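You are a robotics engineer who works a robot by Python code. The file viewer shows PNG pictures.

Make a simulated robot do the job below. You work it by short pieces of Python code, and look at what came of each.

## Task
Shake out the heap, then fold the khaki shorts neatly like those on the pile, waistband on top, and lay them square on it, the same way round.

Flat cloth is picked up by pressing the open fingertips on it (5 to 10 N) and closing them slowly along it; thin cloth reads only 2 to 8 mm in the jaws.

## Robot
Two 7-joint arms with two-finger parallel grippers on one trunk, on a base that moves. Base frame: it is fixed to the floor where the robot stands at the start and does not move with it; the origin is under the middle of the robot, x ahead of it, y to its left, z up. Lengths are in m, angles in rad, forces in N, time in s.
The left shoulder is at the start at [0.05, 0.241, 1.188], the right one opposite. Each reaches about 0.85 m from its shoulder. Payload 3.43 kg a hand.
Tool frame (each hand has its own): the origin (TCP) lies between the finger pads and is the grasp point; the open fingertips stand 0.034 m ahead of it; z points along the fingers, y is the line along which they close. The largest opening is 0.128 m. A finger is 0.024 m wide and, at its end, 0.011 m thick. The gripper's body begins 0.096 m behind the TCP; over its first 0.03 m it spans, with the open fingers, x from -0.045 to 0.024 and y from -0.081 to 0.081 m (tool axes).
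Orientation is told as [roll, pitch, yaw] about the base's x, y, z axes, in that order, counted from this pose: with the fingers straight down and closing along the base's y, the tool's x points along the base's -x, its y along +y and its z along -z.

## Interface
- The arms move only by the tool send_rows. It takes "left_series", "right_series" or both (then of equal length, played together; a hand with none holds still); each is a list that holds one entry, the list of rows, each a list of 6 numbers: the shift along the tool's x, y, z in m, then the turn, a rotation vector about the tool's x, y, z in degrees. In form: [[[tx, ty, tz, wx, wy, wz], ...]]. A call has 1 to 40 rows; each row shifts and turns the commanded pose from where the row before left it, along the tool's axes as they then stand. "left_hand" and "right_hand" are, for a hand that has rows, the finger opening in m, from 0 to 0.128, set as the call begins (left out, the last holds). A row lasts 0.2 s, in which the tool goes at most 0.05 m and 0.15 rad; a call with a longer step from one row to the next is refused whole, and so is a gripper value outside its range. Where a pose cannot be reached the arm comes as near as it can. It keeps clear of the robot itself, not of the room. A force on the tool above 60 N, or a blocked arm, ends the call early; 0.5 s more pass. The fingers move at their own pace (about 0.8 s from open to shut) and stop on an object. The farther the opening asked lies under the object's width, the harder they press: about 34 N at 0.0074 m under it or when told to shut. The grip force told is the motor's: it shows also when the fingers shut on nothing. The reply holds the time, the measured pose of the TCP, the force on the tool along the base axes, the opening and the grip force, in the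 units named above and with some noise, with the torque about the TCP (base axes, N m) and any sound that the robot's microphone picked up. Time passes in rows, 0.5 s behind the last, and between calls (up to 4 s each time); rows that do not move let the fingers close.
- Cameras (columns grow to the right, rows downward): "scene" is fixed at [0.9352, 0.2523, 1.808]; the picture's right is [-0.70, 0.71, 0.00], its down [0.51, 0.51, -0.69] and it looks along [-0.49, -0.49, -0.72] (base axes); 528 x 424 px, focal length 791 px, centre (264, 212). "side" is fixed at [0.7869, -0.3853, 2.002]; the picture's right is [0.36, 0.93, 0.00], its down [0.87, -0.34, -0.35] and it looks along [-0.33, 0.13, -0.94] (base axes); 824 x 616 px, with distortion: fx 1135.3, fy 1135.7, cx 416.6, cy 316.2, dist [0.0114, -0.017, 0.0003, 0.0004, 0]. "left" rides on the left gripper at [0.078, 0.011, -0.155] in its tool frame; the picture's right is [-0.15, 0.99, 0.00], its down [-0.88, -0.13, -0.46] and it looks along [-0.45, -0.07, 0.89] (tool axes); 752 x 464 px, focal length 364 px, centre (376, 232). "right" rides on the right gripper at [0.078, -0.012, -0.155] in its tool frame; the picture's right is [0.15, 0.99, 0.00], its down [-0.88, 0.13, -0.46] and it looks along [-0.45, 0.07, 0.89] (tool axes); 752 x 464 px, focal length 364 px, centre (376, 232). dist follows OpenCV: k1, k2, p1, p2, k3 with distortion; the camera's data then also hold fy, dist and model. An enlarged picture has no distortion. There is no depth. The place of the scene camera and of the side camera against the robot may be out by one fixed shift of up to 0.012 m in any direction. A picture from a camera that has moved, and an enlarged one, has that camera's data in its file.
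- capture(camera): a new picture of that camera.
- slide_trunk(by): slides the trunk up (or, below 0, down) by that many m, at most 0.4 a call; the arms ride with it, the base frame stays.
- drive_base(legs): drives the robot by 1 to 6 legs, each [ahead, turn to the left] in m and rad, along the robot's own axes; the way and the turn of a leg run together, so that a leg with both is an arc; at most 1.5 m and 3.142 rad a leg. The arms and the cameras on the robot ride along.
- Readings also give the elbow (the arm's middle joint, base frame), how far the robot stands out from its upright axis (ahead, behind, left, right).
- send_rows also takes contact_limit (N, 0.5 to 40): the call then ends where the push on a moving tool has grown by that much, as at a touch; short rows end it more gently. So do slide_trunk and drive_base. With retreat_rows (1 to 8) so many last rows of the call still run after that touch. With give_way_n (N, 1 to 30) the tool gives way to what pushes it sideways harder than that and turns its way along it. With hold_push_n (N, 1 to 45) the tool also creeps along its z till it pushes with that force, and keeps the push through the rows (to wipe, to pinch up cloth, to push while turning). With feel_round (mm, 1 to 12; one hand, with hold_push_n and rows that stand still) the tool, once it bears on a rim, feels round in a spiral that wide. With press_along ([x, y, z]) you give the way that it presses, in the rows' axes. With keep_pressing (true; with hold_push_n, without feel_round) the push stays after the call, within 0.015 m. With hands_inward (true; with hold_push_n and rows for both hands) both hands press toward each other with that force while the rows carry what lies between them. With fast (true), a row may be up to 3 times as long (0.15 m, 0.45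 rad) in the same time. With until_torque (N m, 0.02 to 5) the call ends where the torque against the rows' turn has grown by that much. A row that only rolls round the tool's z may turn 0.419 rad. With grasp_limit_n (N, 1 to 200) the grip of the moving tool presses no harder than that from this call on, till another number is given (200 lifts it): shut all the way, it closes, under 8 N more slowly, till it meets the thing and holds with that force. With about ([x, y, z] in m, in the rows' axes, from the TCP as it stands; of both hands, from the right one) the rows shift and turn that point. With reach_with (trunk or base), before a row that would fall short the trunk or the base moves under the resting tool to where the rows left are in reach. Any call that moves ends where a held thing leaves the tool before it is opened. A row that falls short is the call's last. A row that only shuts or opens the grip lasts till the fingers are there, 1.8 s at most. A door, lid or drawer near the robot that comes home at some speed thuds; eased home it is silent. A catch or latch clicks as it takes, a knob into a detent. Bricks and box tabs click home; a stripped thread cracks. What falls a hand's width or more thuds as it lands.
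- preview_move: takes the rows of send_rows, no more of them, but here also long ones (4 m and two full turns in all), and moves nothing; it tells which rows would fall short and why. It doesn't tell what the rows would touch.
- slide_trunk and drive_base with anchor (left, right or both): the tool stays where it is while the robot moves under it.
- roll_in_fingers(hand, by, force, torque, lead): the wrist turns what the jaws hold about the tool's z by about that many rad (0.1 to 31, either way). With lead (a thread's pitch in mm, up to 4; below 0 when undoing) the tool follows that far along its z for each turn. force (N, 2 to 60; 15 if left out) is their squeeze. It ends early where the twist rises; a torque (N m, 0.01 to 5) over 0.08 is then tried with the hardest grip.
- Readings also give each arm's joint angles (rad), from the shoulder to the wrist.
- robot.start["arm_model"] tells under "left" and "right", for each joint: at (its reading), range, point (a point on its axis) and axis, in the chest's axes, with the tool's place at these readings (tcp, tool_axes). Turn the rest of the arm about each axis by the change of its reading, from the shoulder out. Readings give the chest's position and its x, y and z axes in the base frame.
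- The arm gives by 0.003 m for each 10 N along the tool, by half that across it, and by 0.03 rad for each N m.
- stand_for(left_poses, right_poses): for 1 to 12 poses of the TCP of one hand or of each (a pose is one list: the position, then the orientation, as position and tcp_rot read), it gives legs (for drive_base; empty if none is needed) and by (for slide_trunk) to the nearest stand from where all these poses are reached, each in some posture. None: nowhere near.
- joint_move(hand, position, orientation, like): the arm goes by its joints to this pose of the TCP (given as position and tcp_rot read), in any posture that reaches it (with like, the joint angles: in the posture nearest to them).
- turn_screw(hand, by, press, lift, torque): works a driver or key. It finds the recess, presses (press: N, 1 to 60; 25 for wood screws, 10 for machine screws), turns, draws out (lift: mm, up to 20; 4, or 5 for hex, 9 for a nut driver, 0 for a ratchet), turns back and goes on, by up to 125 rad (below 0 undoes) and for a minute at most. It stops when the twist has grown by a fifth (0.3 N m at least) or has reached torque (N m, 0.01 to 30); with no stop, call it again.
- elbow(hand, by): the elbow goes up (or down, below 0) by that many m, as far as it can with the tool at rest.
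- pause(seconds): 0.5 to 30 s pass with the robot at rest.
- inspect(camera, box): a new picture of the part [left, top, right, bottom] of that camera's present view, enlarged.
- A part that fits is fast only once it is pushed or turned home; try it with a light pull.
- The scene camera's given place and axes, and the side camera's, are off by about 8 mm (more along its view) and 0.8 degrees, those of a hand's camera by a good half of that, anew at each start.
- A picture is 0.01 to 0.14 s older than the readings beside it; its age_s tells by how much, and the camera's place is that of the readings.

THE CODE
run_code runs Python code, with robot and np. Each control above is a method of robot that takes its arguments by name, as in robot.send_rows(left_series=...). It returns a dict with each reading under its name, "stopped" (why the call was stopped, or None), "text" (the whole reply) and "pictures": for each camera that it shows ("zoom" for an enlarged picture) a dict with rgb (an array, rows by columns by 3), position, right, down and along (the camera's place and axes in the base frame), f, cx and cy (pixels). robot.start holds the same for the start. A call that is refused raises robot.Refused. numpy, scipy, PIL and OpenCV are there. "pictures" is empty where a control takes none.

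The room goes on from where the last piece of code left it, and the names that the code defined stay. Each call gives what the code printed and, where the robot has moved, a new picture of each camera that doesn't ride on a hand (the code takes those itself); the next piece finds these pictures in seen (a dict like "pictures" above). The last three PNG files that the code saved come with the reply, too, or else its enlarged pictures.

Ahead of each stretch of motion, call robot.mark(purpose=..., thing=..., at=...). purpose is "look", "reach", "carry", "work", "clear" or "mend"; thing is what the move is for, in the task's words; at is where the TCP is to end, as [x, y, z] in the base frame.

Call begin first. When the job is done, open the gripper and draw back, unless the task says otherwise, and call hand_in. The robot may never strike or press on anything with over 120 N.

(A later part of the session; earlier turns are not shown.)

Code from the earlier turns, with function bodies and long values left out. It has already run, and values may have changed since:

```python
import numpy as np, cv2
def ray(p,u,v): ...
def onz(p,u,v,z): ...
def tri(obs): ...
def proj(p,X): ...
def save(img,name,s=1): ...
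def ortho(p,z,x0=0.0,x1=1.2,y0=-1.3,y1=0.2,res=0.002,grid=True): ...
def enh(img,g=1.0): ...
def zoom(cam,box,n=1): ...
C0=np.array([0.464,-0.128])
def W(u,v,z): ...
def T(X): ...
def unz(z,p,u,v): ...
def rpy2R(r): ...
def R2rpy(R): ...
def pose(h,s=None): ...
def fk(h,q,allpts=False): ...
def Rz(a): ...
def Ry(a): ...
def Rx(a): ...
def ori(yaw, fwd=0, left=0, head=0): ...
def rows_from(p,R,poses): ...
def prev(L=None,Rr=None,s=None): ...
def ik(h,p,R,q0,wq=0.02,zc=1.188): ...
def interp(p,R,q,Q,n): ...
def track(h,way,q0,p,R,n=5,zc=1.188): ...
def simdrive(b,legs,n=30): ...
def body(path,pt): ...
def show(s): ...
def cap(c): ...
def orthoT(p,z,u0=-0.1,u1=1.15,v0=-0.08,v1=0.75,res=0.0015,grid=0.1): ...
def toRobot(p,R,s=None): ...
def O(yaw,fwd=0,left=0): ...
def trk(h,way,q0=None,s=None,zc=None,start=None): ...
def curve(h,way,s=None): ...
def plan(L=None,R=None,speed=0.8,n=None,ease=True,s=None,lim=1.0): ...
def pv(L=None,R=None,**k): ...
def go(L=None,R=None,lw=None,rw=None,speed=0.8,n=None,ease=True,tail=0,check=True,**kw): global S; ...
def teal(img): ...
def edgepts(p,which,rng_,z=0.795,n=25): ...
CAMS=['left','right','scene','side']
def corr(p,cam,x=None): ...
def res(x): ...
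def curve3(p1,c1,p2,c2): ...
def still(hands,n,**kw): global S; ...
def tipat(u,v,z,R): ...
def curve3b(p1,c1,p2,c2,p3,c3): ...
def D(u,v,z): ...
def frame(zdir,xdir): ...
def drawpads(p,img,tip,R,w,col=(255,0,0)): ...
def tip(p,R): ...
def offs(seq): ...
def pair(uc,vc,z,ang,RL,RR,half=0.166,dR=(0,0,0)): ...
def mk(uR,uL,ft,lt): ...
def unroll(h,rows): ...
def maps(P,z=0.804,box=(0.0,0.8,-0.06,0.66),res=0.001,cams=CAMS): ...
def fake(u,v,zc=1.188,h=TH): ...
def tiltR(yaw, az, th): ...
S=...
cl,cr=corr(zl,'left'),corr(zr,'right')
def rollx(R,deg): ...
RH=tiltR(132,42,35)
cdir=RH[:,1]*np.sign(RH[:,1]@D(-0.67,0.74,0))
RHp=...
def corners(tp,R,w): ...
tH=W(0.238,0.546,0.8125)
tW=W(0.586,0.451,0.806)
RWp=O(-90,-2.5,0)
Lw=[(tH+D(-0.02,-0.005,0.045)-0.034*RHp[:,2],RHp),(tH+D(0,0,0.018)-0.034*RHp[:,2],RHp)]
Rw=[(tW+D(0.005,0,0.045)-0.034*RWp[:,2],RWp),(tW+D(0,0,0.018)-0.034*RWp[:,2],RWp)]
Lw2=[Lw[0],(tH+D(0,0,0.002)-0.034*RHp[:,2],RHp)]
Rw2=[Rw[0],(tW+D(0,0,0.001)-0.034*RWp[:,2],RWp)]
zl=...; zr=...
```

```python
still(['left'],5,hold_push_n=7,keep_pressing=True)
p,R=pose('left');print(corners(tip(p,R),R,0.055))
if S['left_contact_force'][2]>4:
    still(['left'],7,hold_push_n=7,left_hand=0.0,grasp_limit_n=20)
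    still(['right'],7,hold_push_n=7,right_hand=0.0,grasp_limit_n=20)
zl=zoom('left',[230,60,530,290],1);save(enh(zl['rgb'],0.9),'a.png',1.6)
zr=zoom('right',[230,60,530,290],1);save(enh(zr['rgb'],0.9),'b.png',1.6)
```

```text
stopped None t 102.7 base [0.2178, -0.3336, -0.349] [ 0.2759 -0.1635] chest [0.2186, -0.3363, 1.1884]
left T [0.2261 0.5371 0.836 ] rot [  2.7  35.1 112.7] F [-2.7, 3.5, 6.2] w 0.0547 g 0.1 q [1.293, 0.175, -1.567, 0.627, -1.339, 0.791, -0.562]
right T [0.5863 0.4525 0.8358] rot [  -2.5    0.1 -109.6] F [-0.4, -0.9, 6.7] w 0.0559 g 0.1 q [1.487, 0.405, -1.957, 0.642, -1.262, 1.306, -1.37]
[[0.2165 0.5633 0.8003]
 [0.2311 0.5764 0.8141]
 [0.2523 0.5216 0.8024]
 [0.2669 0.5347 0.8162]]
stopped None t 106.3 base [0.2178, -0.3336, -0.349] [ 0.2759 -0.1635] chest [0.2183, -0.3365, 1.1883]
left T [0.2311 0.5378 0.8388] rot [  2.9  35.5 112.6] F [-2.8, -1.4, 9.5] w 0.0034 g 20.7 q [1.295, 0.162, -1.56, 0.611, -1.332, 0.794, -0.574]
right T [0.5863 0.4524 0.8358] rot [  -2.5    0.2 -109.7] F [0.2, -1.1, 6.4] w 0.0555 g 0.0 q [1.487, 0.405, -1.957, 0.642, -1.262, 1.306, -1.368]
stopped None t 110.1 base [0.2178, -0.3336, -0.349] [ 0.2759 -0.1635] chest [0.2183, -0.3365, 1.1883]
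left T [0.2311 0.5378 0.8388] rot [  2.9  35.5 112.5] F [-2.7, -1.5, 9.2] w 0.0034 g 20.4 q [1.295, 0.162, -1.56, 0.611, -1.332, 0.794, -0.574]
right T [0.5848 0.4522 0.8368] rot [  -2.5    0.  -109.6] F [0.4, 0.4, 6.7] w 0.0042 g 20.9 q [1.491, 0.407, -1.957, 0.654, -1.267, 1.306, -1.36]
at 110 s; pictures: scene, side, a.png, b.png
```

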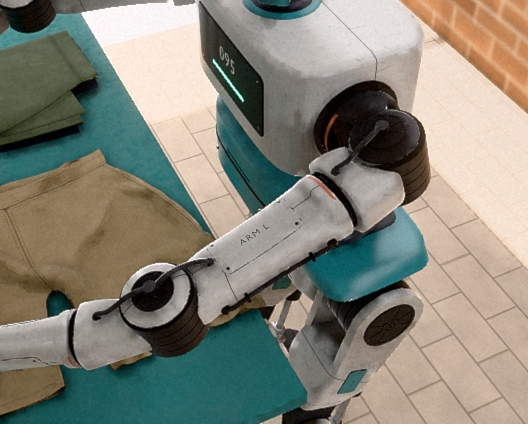

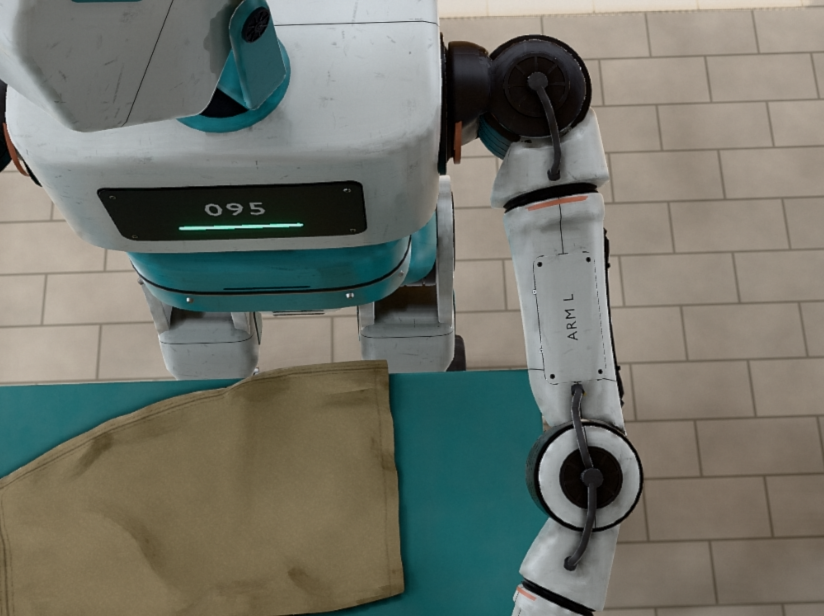

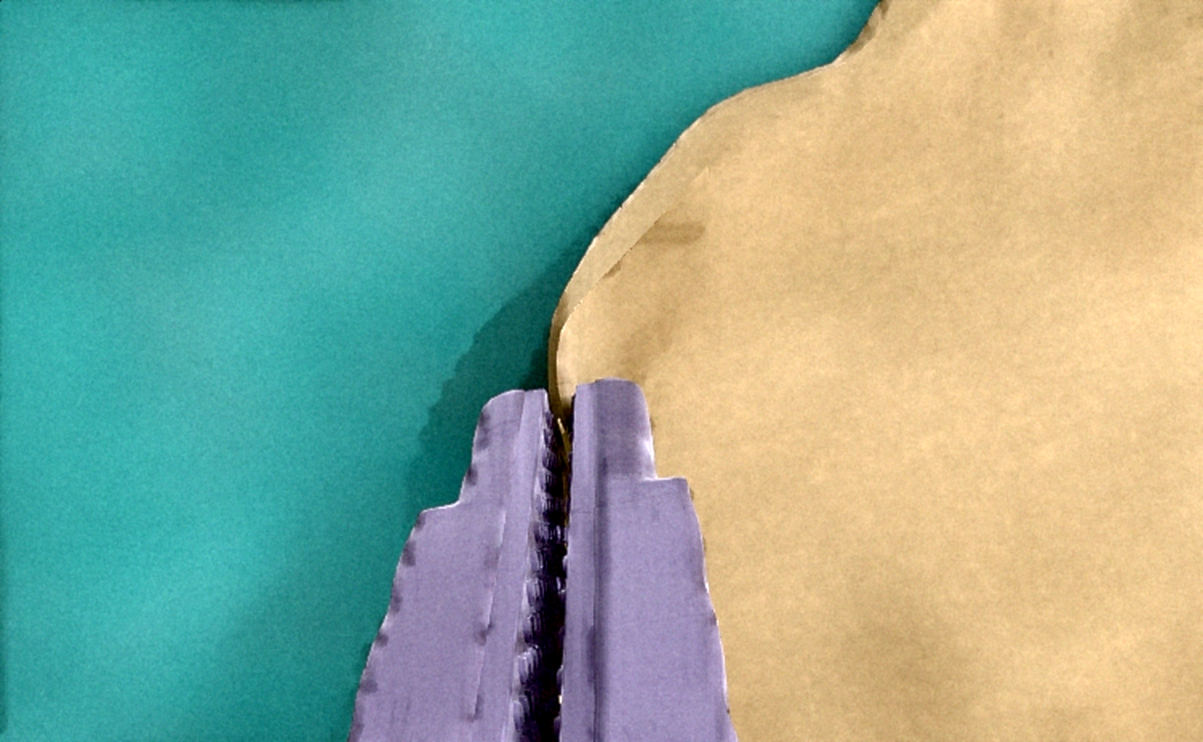

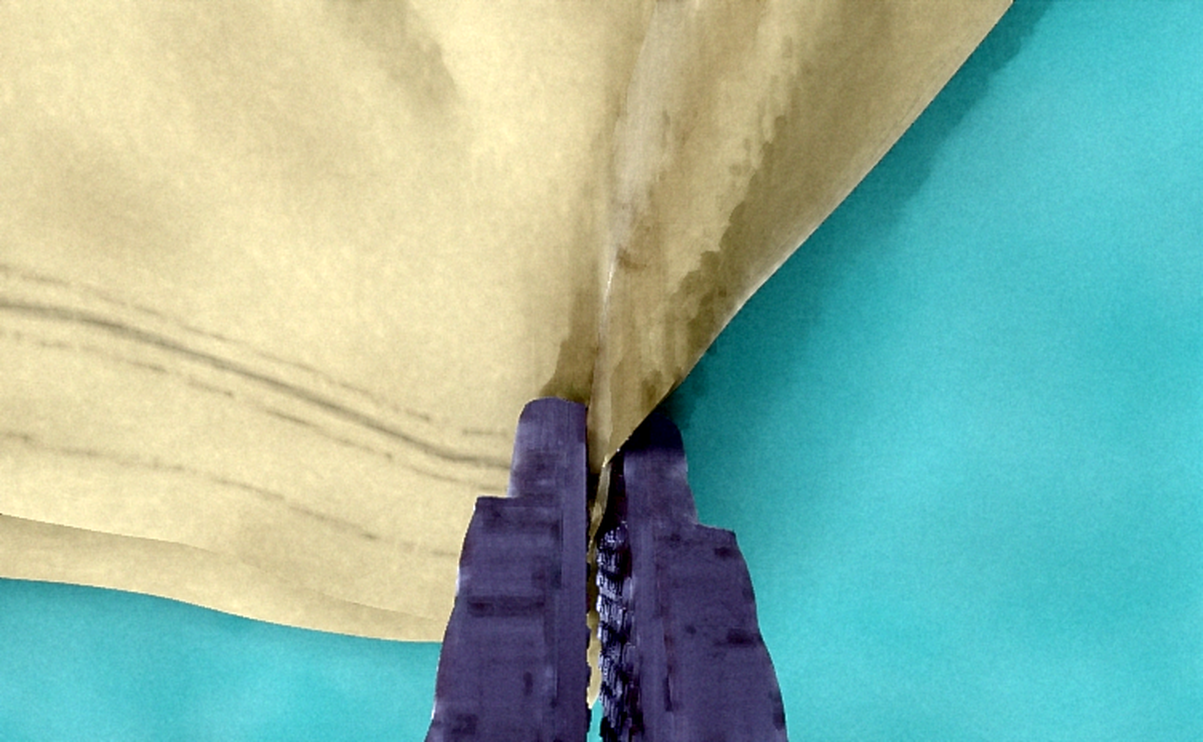

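```python
P11={c:cap(c) for c in CAMS}
save(maps(P11,cams=['scene','side'],box=(0.1,0.7,-0.06,0.42),res=0.0007),'a.png')
tl0,tr0=T(tip(*pose('left'))),T(tip(*pose('right')));print(tl0,tr0)
def foldway(a_,endL=(0.252,0.020,0.822),endR=(0.592,0.134,0.818)):
    s_=(1-np.cos(np.radians(a_)))/2;h=np.sin(np.radians(a_))**1.15
    l=tl0+(np.array(endL)-tl0)*s_+[0,0,0.225*h];r=tr0+(np.array(endR)-tr0)*s_+[0,0,0.13*h]
    az=42-84*a_/180
    RL=tiltR(90+az,az,35);RR=O(-90,0,0)
    return (tipat(*l,RL),RL),(tipat(*r,RR),RR)
fw=[foldway(a_) for a_ in (22,45,68,90,112,135,158,180)]
print([np.linalg.norm(tip(*l)-tip(*r)).round(3) for l,r in fw],np.linalg.norm(tl0-tr0))
trk('left',[w[0] for w in fw]);trk('right',[w[1] for w in fw])
pv([w[0] for w in fw],[w[1] for w in fw],speed=0.7)
```

```text
[0.2469 0.5497 0.8112] [0.5848 0.4507 0.8028]
[np.float64(0.352), np.float64(0.352), np.float64(0.353), np.float64(0.354), np.float64(0.355), np.float64(0.356), np.float64(0.358), np.float64(0.359)] 0.3521902553168109
left [0.6818 0.0541 0.9122] q [ 1.42  0.3  -1.57  0.87 -1.34  0.91 -0.56] err 0.000 0.00 elb [0.35 0.31 1.14] wr [0.61 0.17 1.11]
left [0.6268 0.0547 0.9916] q [ 1.54  0.46 -1.53  1.17 -1.29  1.05 -0.57] err 0.000 0.00 elb [0.34 0.36 1.18] wr [0.58 0.18 1.18]
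left [0.5423 0.0541 1.0487] q [ 1.63  0.62 -1.48  1.5  -1.23  1.16 -0.54] err 0.000 0.00 elb [0.31 0.41 1.2 ] wr [0.52 0.19 1.24]
left [0.4465 0.0526 1.0694] q [ 1.66  0.75 -1.44  1.82 -1.17  1.19 -0.51] err 0.000 0.00 elb [0.29 0.44 1.21] wr [0.45 0.19 1.26]
left [0.3508 0.0504 1.0527] q [ 1.63  0.85 -1.44  2.12 -1.16  1.16 -0.51] err 0.000 0.00 elb [0.27 0.46 1.2 ] wr [0.37 0.18 1.25]
left [0.2663 0.0479 0.9993] q [ 1.53  0.89 -1.51  2.35 -1.27  1.07 -0.54] err 0.000 0.00 elb [0.26 0.47 1.18] wr [0.31 0.17 1.19]
left [0.2112 0.0452 0.9222] q [ 1.36  0.85 -1.67  2.41 -1.5   0.99 -0.65] err 0.000 0.00 elb [0.27 0.46 1.14] wr [0.28 0.16 1.12]
left [0.1948 0.0427 0.8499] q [ 1.23  0.75 -1.79  2.28 -1.6   0.96 -0.88] err 0.000 0.00 elb [0.27 0.44 1.1 ] wr [0.28 0.14 1.04]
right [ 0.604  -0.3011  0.8794] q [ 1.62  0.54 -1.97  0.94 -1.31  1.29 -1.22] err 0.000 0.00 elb [ 0.33 -0.38  1.19] wr [ 0.6  -0.3   1.12]
right [ 0.5692 -0.3022  0.9263] q [ 1.75  0.68 -1.98  1.22 -1.33  1.34 -1.1 ] err 0.000 0.00 elb [ 0.3  -0.42  1.23] wr [ 0.57 -0.3   1.16]
right [ 0.5165 -0.3039  0.9608] q [ 1.87  0.84 -1.99  1.52 -1.36  1.39 -0.96] err 0.000 0.00 elb [ 0.26 -0.46  1.25] wr [ 0.52 -0.3   1.2 ]
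right [ 0.4572 -0.3058  0.9744] q [ 1.96  0.99 -2.01  1.79 -1.39  1.43 -0.84] err 0.000 0.00 elb [ 0.22 -0.49  1.25] wr [ 0.46 -0.31  1.21]
right [ 0.3979 -0.3077  0.9664] q [ 2.    1.15 -2.03  2.04 -1.45  1.44 -0.74] err 0.000 0.00 elb [ 0.18 -0.52  1.24] wr [ 0.4  -0.31  1.2 ]
right [ 0.3453 -0.3093  0.937 ] q [ 1.98  1.28 -2.08  2.23 -1.55  1.41 -0.66] err 0.000 0.00 elb [ 0.15 -0.53  1.22] wr [ 0.35 -0.31  1.17]
right [ 0.3104 -0.3105  0.8935] q [ 1.89  1.36 -2.16  2.34 -1.71  1.33 -0.6 ] err 0.000 0.00 elb [ 0.13 -0.54  1.2 ] wr [ 0.31 -0.31  1.13]
right [ 0.2989 -0.3108  0.852 ] q [ 1.8   1.34 -2.23  2.33 -1.85  1.22 -0.56] err 0.000 0.00 elb [ 0.14 -0.54  1.2 ] wr [ 0.3  -0.31  1.09]
rows 22
every row is in reach
at 110 s; pictures: scene, side, a.png
```

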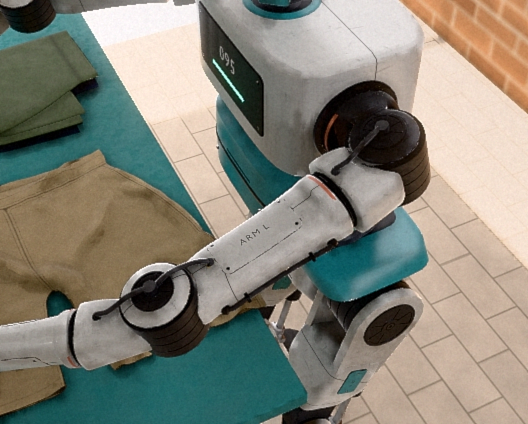

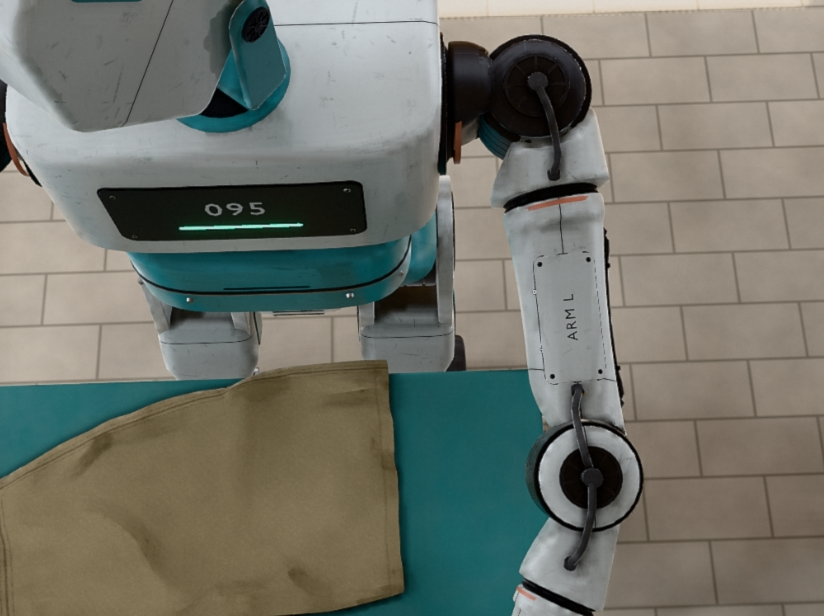

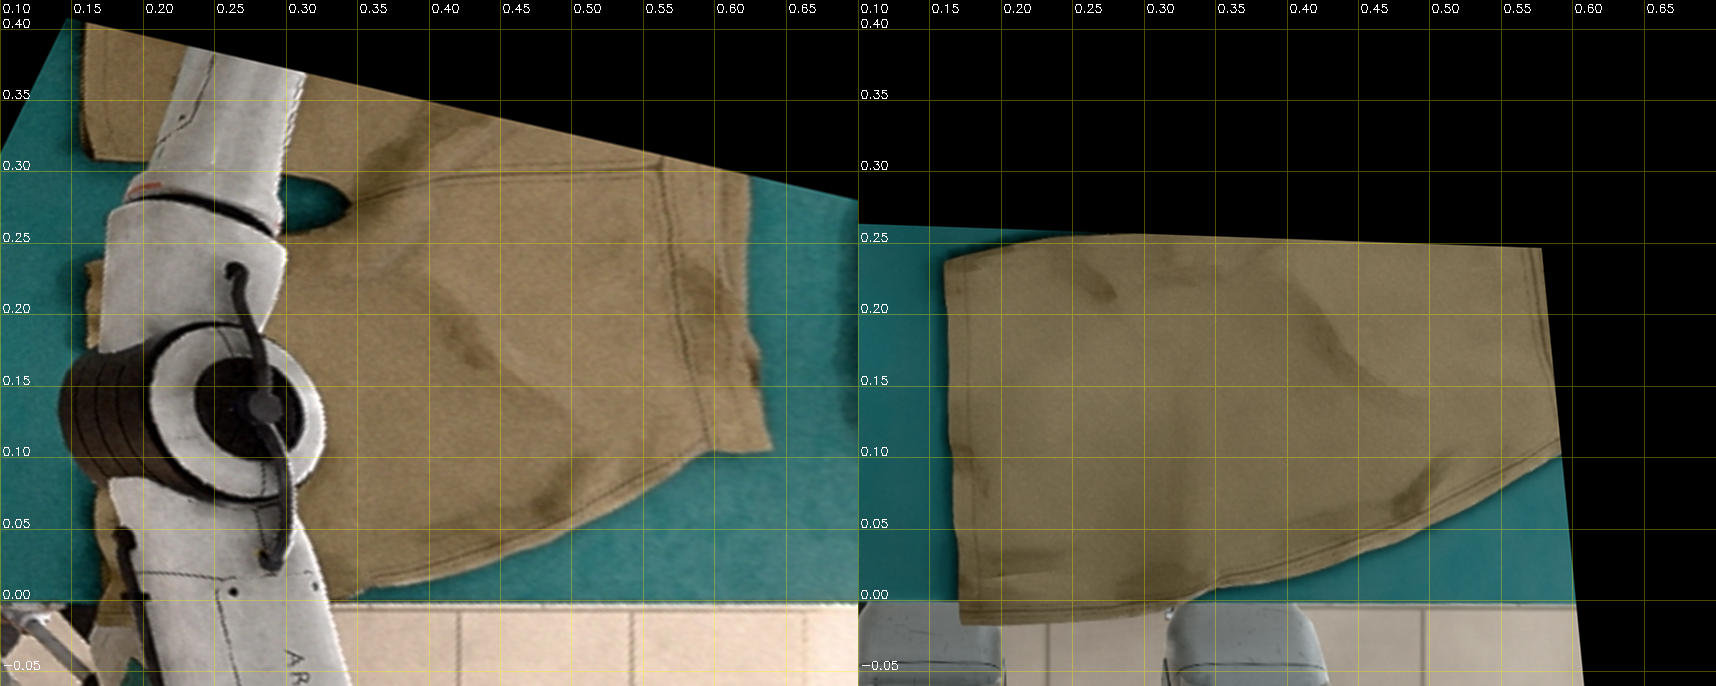

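```python
eL,eR=(0.258,0.020,0.822),(0.586,0.140,0.818)
fw=[foldway(a_,eL,eR) for a_ in (15,40,65,90,112,132)]
robot.mark(purpose='work',thing='fold the khaki shorts lengthwise',at=foldway(180,eL,eR)[0][0].tolist())
if go(L=[w[0] for w in fw],R=[w[1] for w in fw],speed=0.65):
    P12={c:cap(c) for c in CAMS}
    save(P12['left']['rgb'],'l.png',1.4);save(P12['right']['rgb'],'r.png',1.4)
```

```text
stopped None t 114.2 base [0.2178, -0.3336, -0.349] [ 0.2759 -0.1635] chest [0.2198, -0.3371, 1.1886]
left T [0.2385 0.1147 1.0017] rot [ 0.4 34.6 51.7] F [0.8, -1.6, 0.2] w 0.0034 g 20.2 q [1.541, 0.862, -1.511, 2.325, -1.274, 1.072, -0.504]
right T [0.5876 0.1915 0.9374] rot [   0.     0.1 -109.1] F [0.8, 0.1, -0.3] w 0.0042 g 19.8 q [1.976, 1.255, -2.08, 2.206, -1.543, 1.398, -0.667]
at 115 s; pictures: scene, side, l.png, r.png
```

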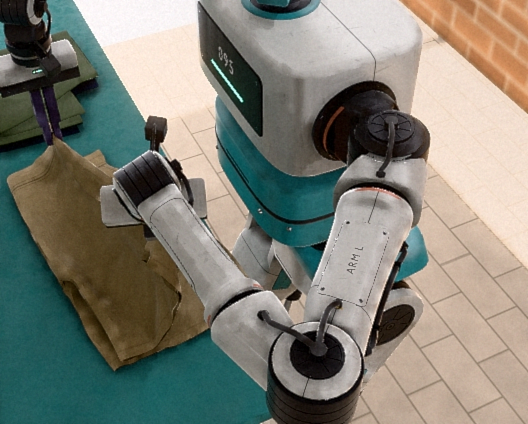

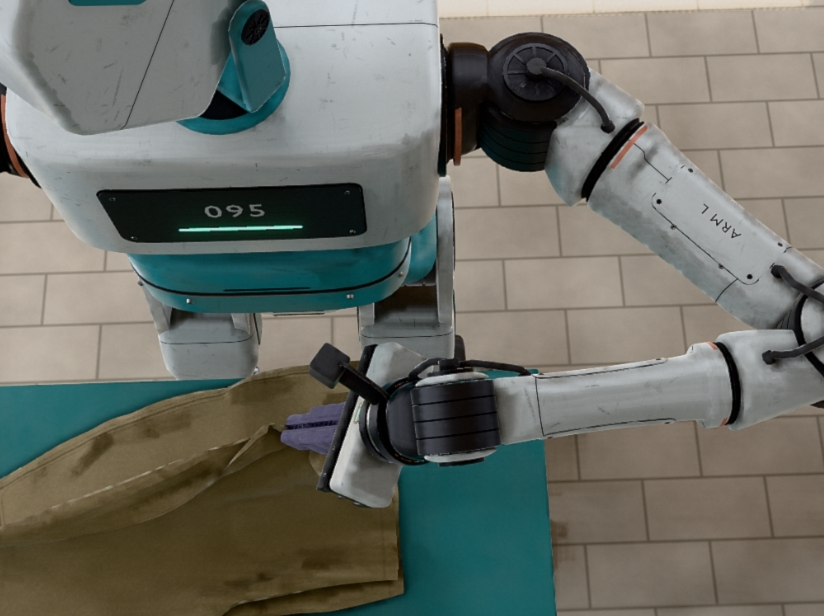

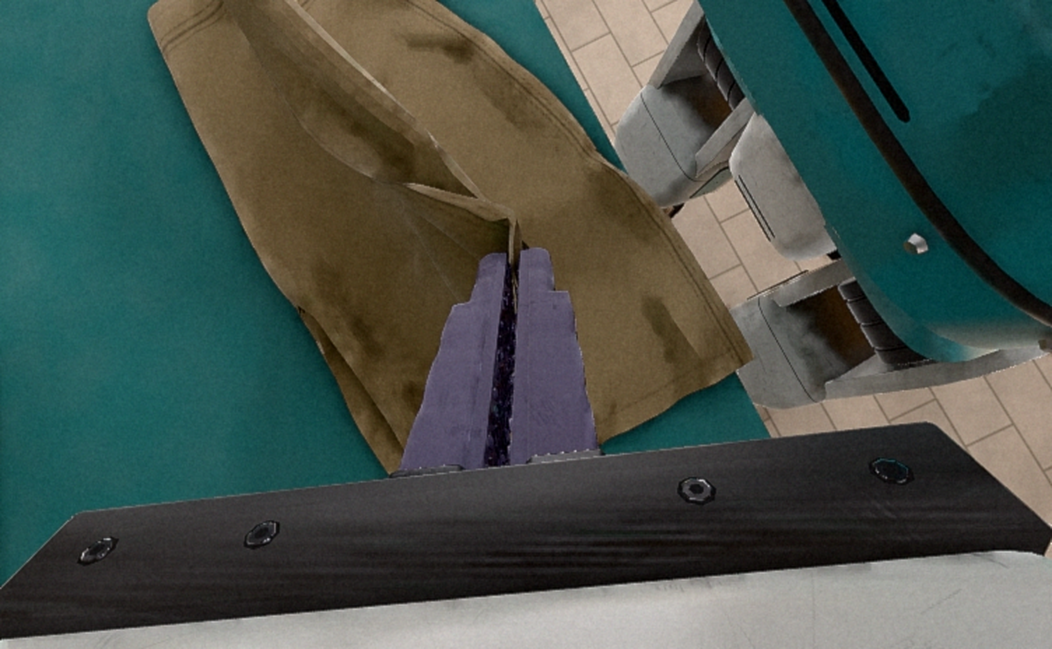

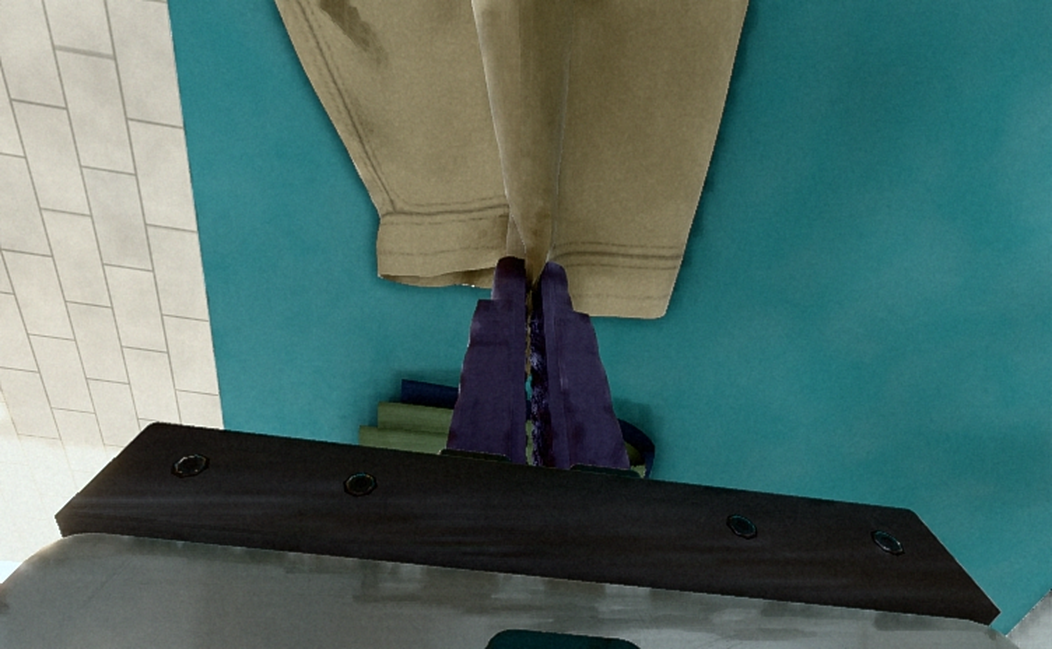

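```python
zs=zoom('side',[200,350,440,616],2);save(enh(zs['rgb'],0.8),'a.png',1.5)
zc=zoom('scene',[0,120,260,380],2);save(enh(zc['rgb'],0.8),'b.png',2)
save(maps(P12,box=(0.1,0.75,-0.06,0.40),res=0.0008),'c.png')
```

```text
at 115 s; pictures: a.png, b.png, c.png
```

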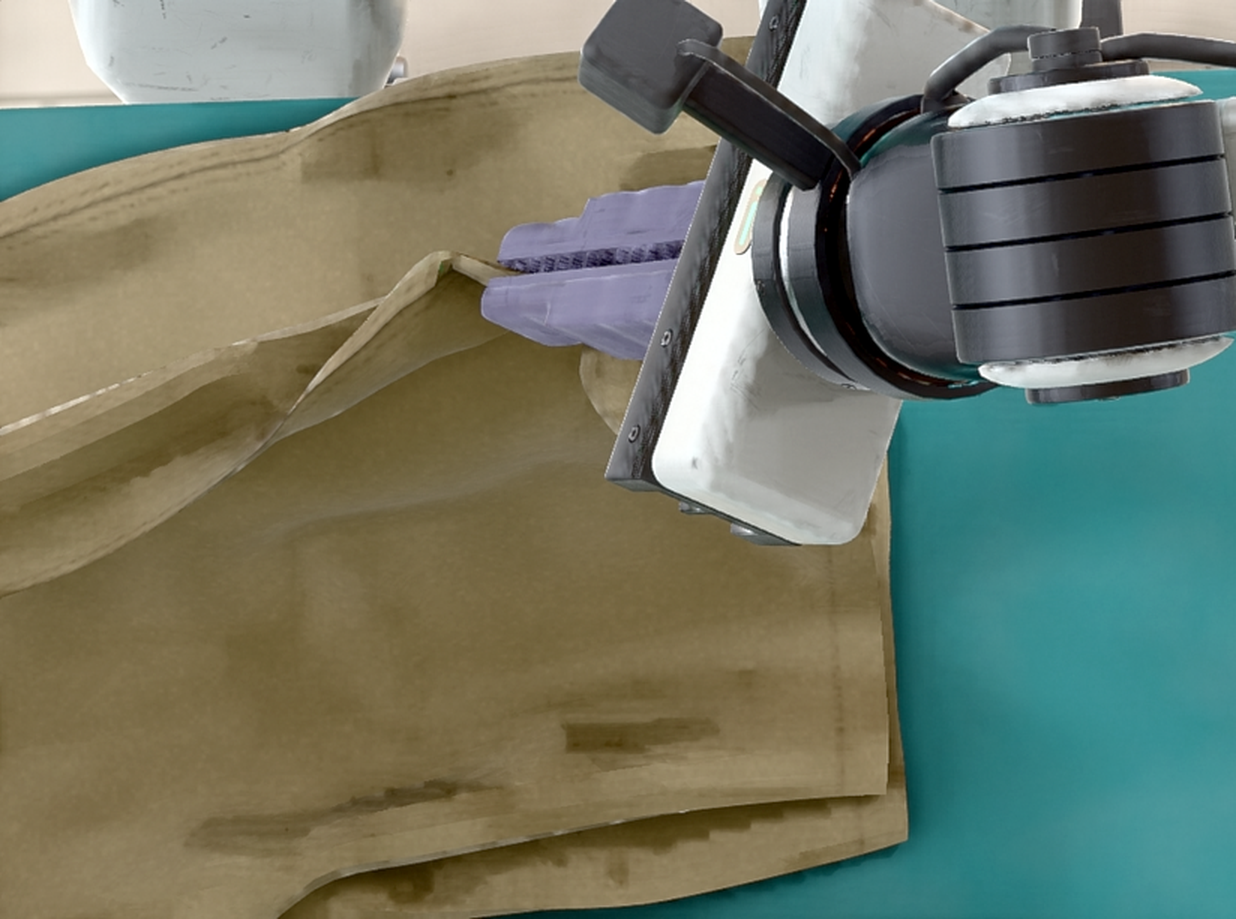

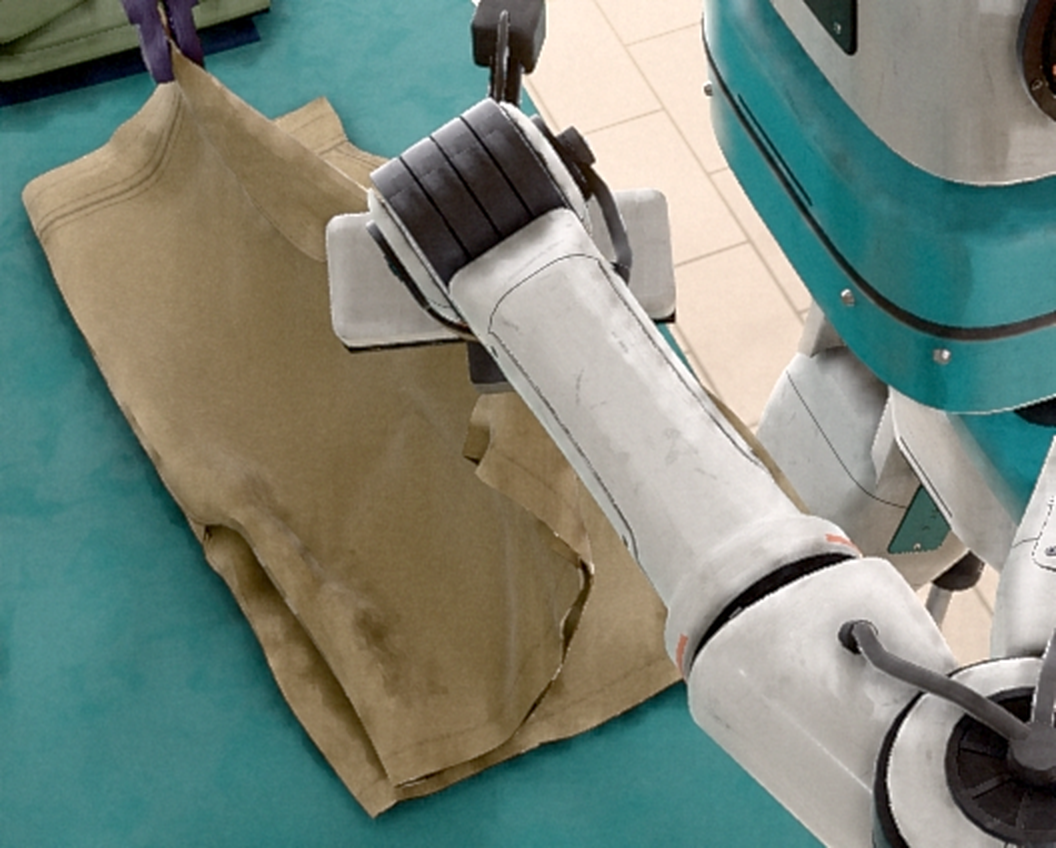

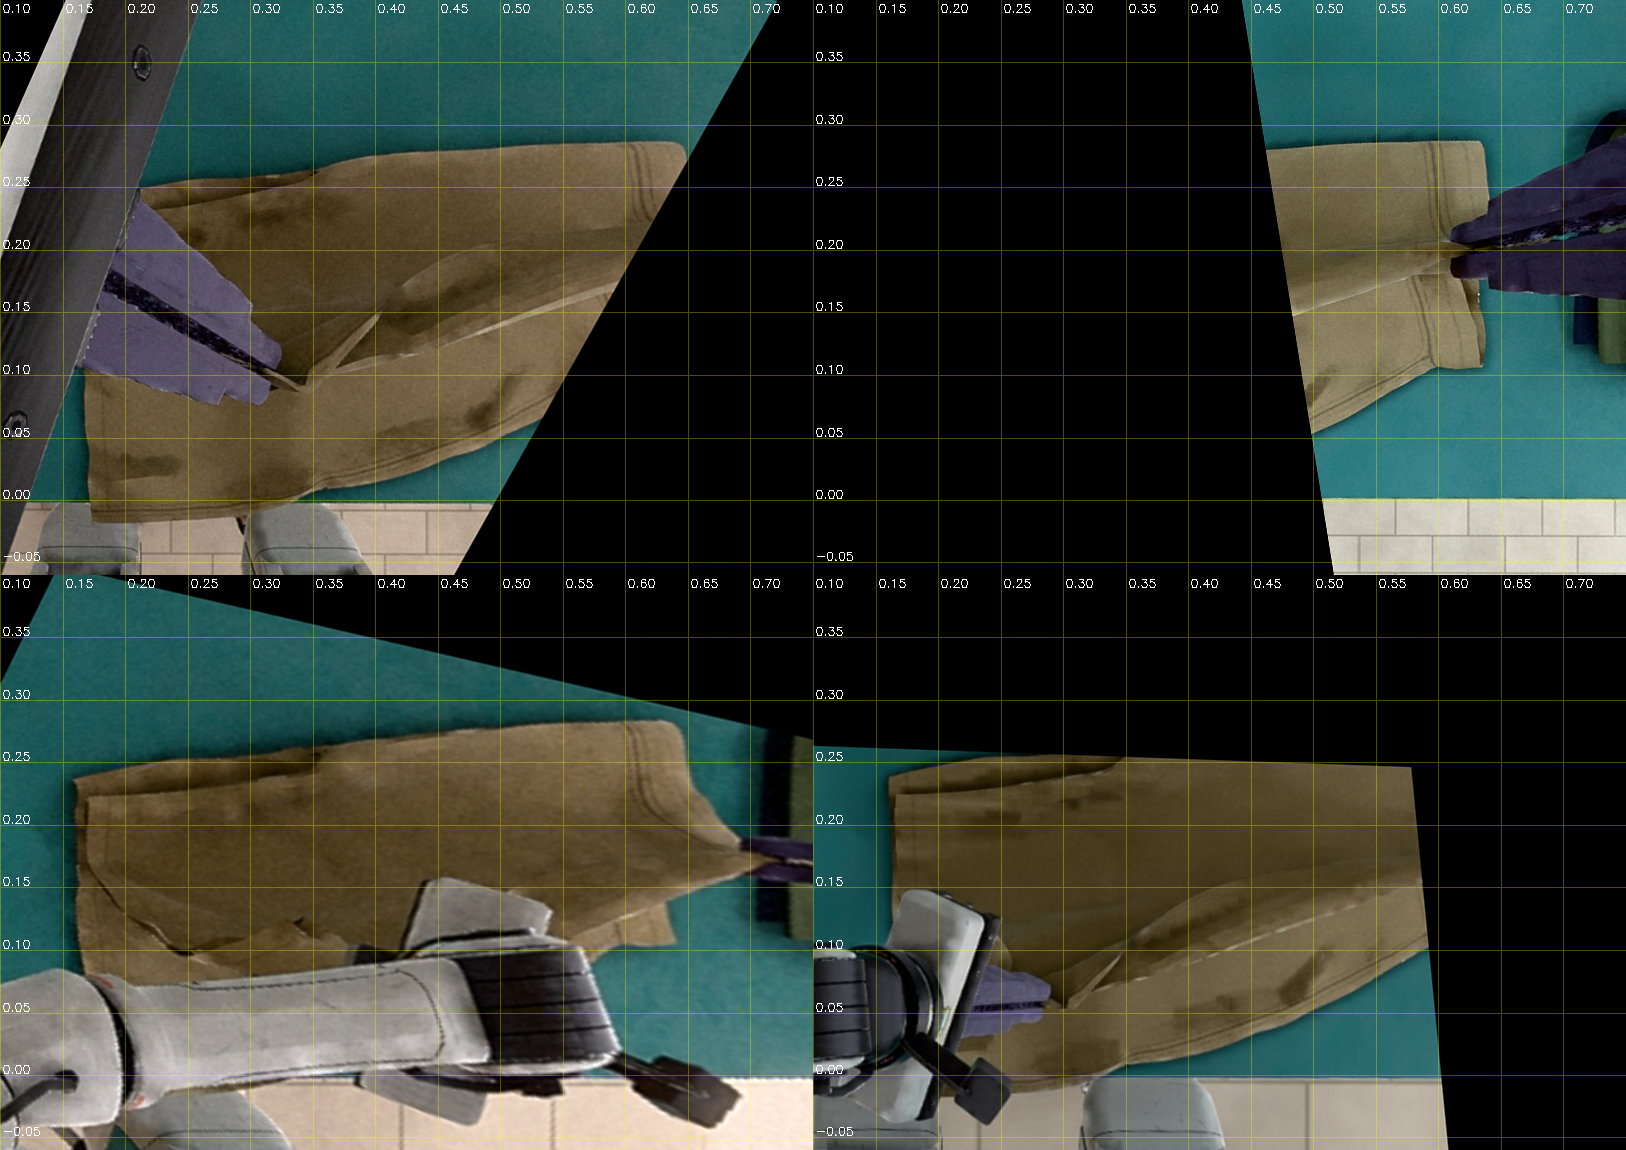

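```python
robot.mark(purpose='work',thing='fold the khaki shorts lengthwise',at=pose('left')[0].tolist())
S=robot.drive_base(legs=[[-0.22,0.0]],anchor='both');show(S)
def chordpose(l,r,aL,aR,bL,bR):
    Lp,Rp=W(*l),W(*r);e=(Rp-Lp)/np.linalg.norm(Rp-Lp)
    dn=np.array([0,0,-1.]);dn=dn-e*(dn@e);dn/=np.linalg.norm(dn);n=np.cross(dn,e);n*=np.sign(n@D(0,1,0))
    out=[]
    for P_,sg,al,be in ((Lp,1,aL,bL),(Rp,-1,aR,bR)):
        al,be=np.radians(al),np.radians(be);d0=dn*np.cos(be)+n*np.sin(be)
        z=d0*np.cos(al)+sg*e*np.sin(al);R=frame(z,sg*e);out.append((P_-0.034*z,R))
    return out
l1,r1=T(tip(*pose('left'))),T(tip(*pose('right')));print(l1,r1,np.linalg.norm(l1-r1))
w1=chordpose((0.262,0.075,0.94),(0.586,0.178,0.885),52,14,40,50)
w2=chordpose((0.262,0.025,0.835),(0.586,0.143,0.828),52,14,45,50)
for w in (w1,w2): print(np.linalg.norm(tip(*w[0])-tip(*w[1])),np.linalg.norm(w[0][0]-w[1][0]))
print(np.linalg.norm(pose('left')[0]-pose('right')[0]))
trk('left',[w1[0],w2[0]]);trk('right',[w1[1],w2[1]])
pv([w1[0],w2[0]],[w1[1],w2[1]])
```

```text
stopped None t 120.0 base [0.0102, -0.2609, -0.341] [ 0.2766 -0.3835] chest [0.0115, -0.2625, 1.1871]
left T [0.2382 0.1137 1.0021] rot [ 0.5 34.6 51.7] F [0.1, -1.6, -0.6] w 0.0034 g 20.0 q [1.518, 0.527, -1.457, 1.384, -1.101, 1.353, -1.084]
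right T [0.5878 0.1897 0.9375] rot [  -0.1    0.1 -109. ] F [0.8, 1.2, -0.6] w 0.0042 g 20.2 q [1.758, 0.681, -1.958, 1.19, -1.33, 1.377, -1.124]
[0.2564 0.1071 0.9741] [0.5877 0.1896 0.9035] 0.3486526157335082
0.34439802554602417 0.37963491374654096
0.3448898374843769 0.3801057552346487
0.36351503407699653
left [0.4366 0.0348 0.9601] q [ 1.11  0.85 -1.44  2.35 -2.65  0.96  0.03] err 0.000 0.00 elb [0.25 0.46 1.09] wr [0.3  0.16 1.1 ]
left [0.3837 0.0359 0.8503] q [-0.3   0.35 -0.48  2.26 -2.84  0.73 -1.06] err 0.000 0.00 elb [-0.02  0.34  0.9 ] wr [0.22 0.17 0.96]
right [ 0.5395 -0.3264  0.9046] q [ 1.25  1.35 -1.66  1.7  -0.83  0.38 -2.23] err 0.000 0.00 elb [ 0.13 -0.54  1.16] wr [ 0.4  -0.46  1.04]
right [ 0.5043 -0.3246  0.849 ] q [ 1.16  1.37 -1.74  1.78 -0.94  0.21 -2.31] err 0.000 0.00 elb [ 0.12 -0.54  1.15] wr [ 0.36 -0.44  0.99]
rows 12
every row is in reach
at 120 s; pictures: scene, side
```

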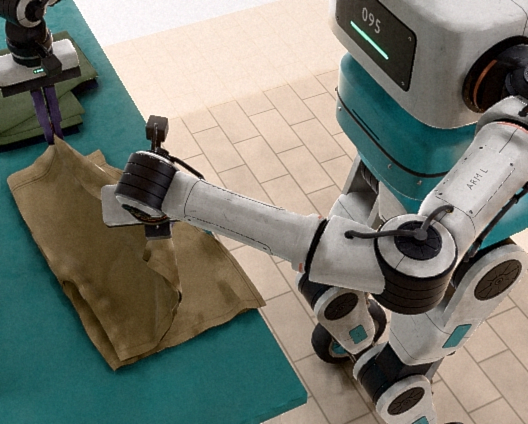

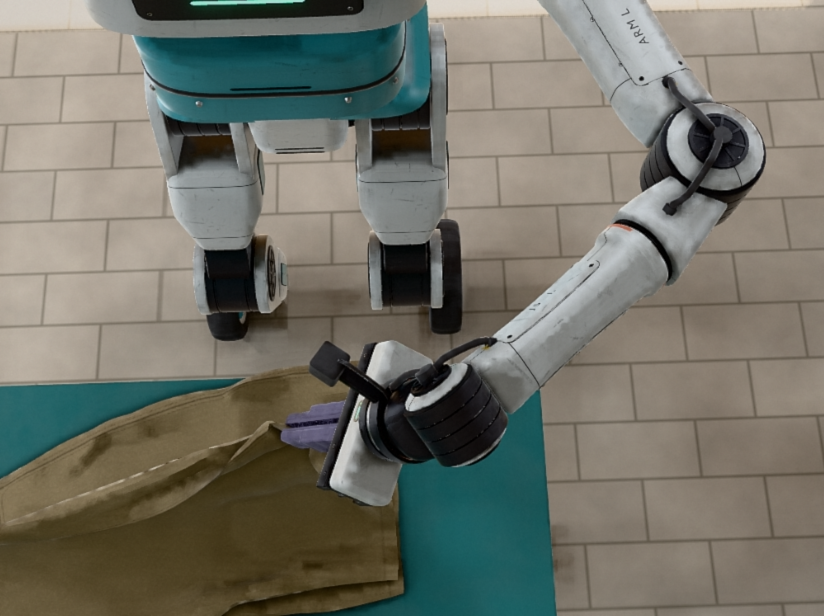

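```python
w1=chordpose((0.261,0.072,0.935),(0.586,0.176,0.883),50,14,36,48)
robot.mark(purpose='work',thing='fold the khaki shorts lengthwise',at=w2[0][0].tolist())
if go(L=[w1[0]],R=[w1[1]],speed=0.85):
    P13={c:cap(c) for c in CAMS}
    zs=zoom('side',[0,330,480,616],1);save(enh(zs['rgb'],0.8),'a.png',1.6)
    zc=zoom('scene',[0,100,290,380],2);save(enh(zc['rgb'],0.8),'b.png',2)
    save(np.hstack([P13['left']['rgb'],P13['right']['rgb']]),'c.png',1.1)
```

```text
stopped None t 122.4 base [0.0101, -0.2608, -0.341] [ 0.2766 -0.3836] chest [0.0112, -0.2624, 1.1871]
left T [0.2438 0.0528 0.9571] rot [-42.7  31.2  56.6] F [-2.0, -2.4, -0.4] w 0.0034 g 19.6 q [1.267, 0.84, -1.583, 2.339, -2.599, 0.946, 0.164]
right T [0.6044 0.1561 0.9034] rot [ 50.6  17.9 -81.2] F [0.3, 1.3, 1.9] w 0.0042 g 20.0 q [1.306, 1.337, -1.709, 1.698, -0.906, 0.407, -2.138]
at 123 s; pictures: scene, side, a.png, b.png, c.png
```

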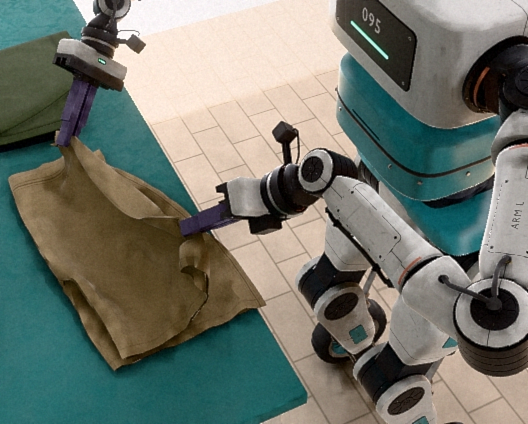

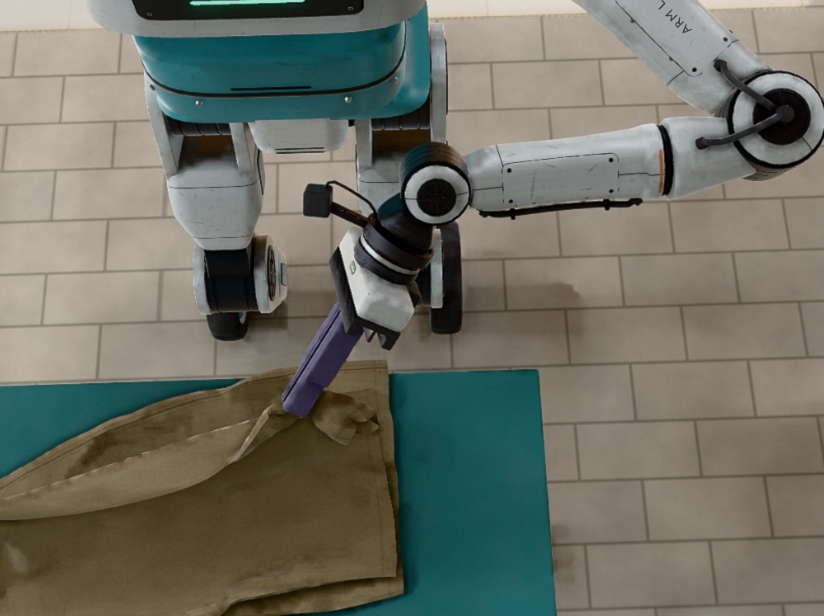

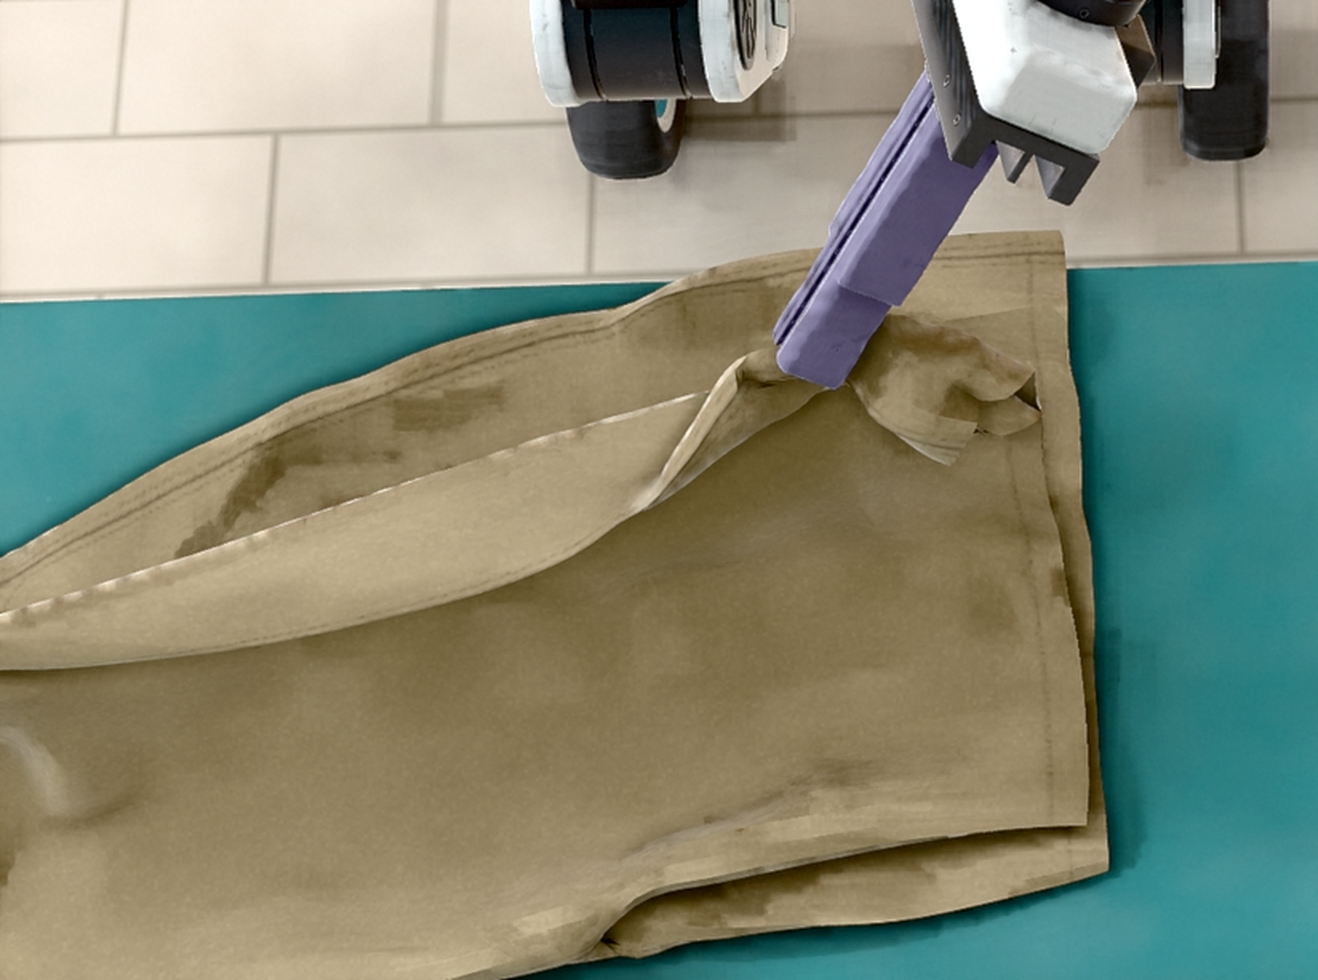

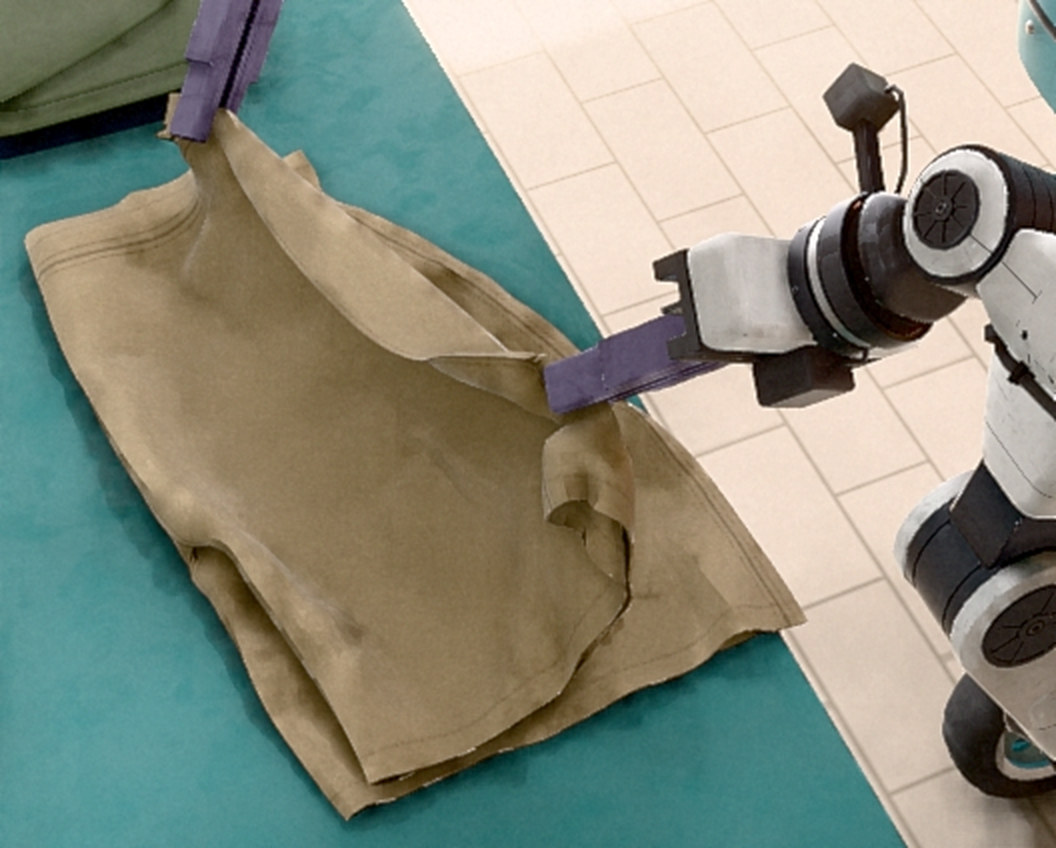

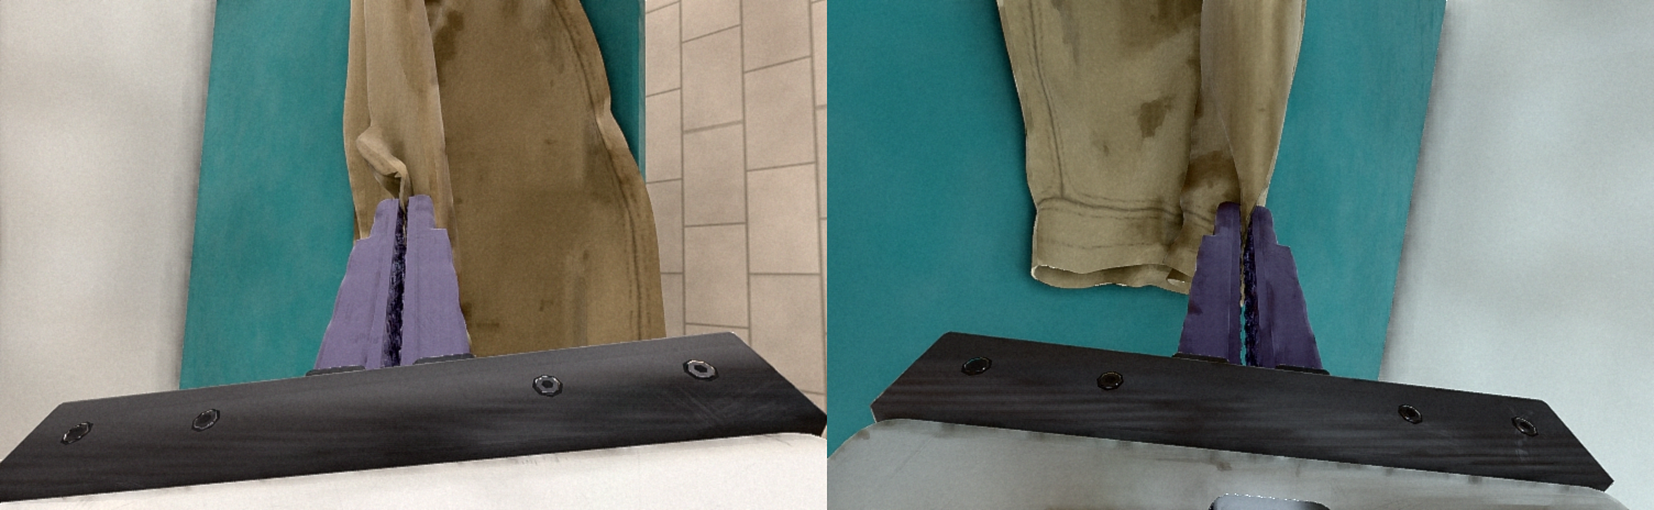

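```python
wm=chordpose((0.262,0.028,0.875),(0.587,0.148,0.85),48,12,34,48)
w2=chordpose((0.264,0.000,0.826),(0.588,0.128,0.826),46,10,32,48)
print(np.linalg.norm(tip(*w2[0])-tip(*w2[1])))
if go(L=[wm[0],w2[0]],R=[wm[1],w2[1]],n=6):
    P14={c:cap(c) for c in CAMS}
    save(maps(P14,box=(0.1,0.75,-0.08,0.36),res=0.0008),'c.png')
```

```text
0.348367621916848
NOT RUN: left hand would fall short: row 4, 5 (row 4: joint 5 at its end (1 is at the shoulder); short by 0.008 m and 0.017 rad; another posture of the arm reaches the last pose; with reach_with the robot looks for a place from which the rows are in reach)
at 123 s; pictures: scene, side
```

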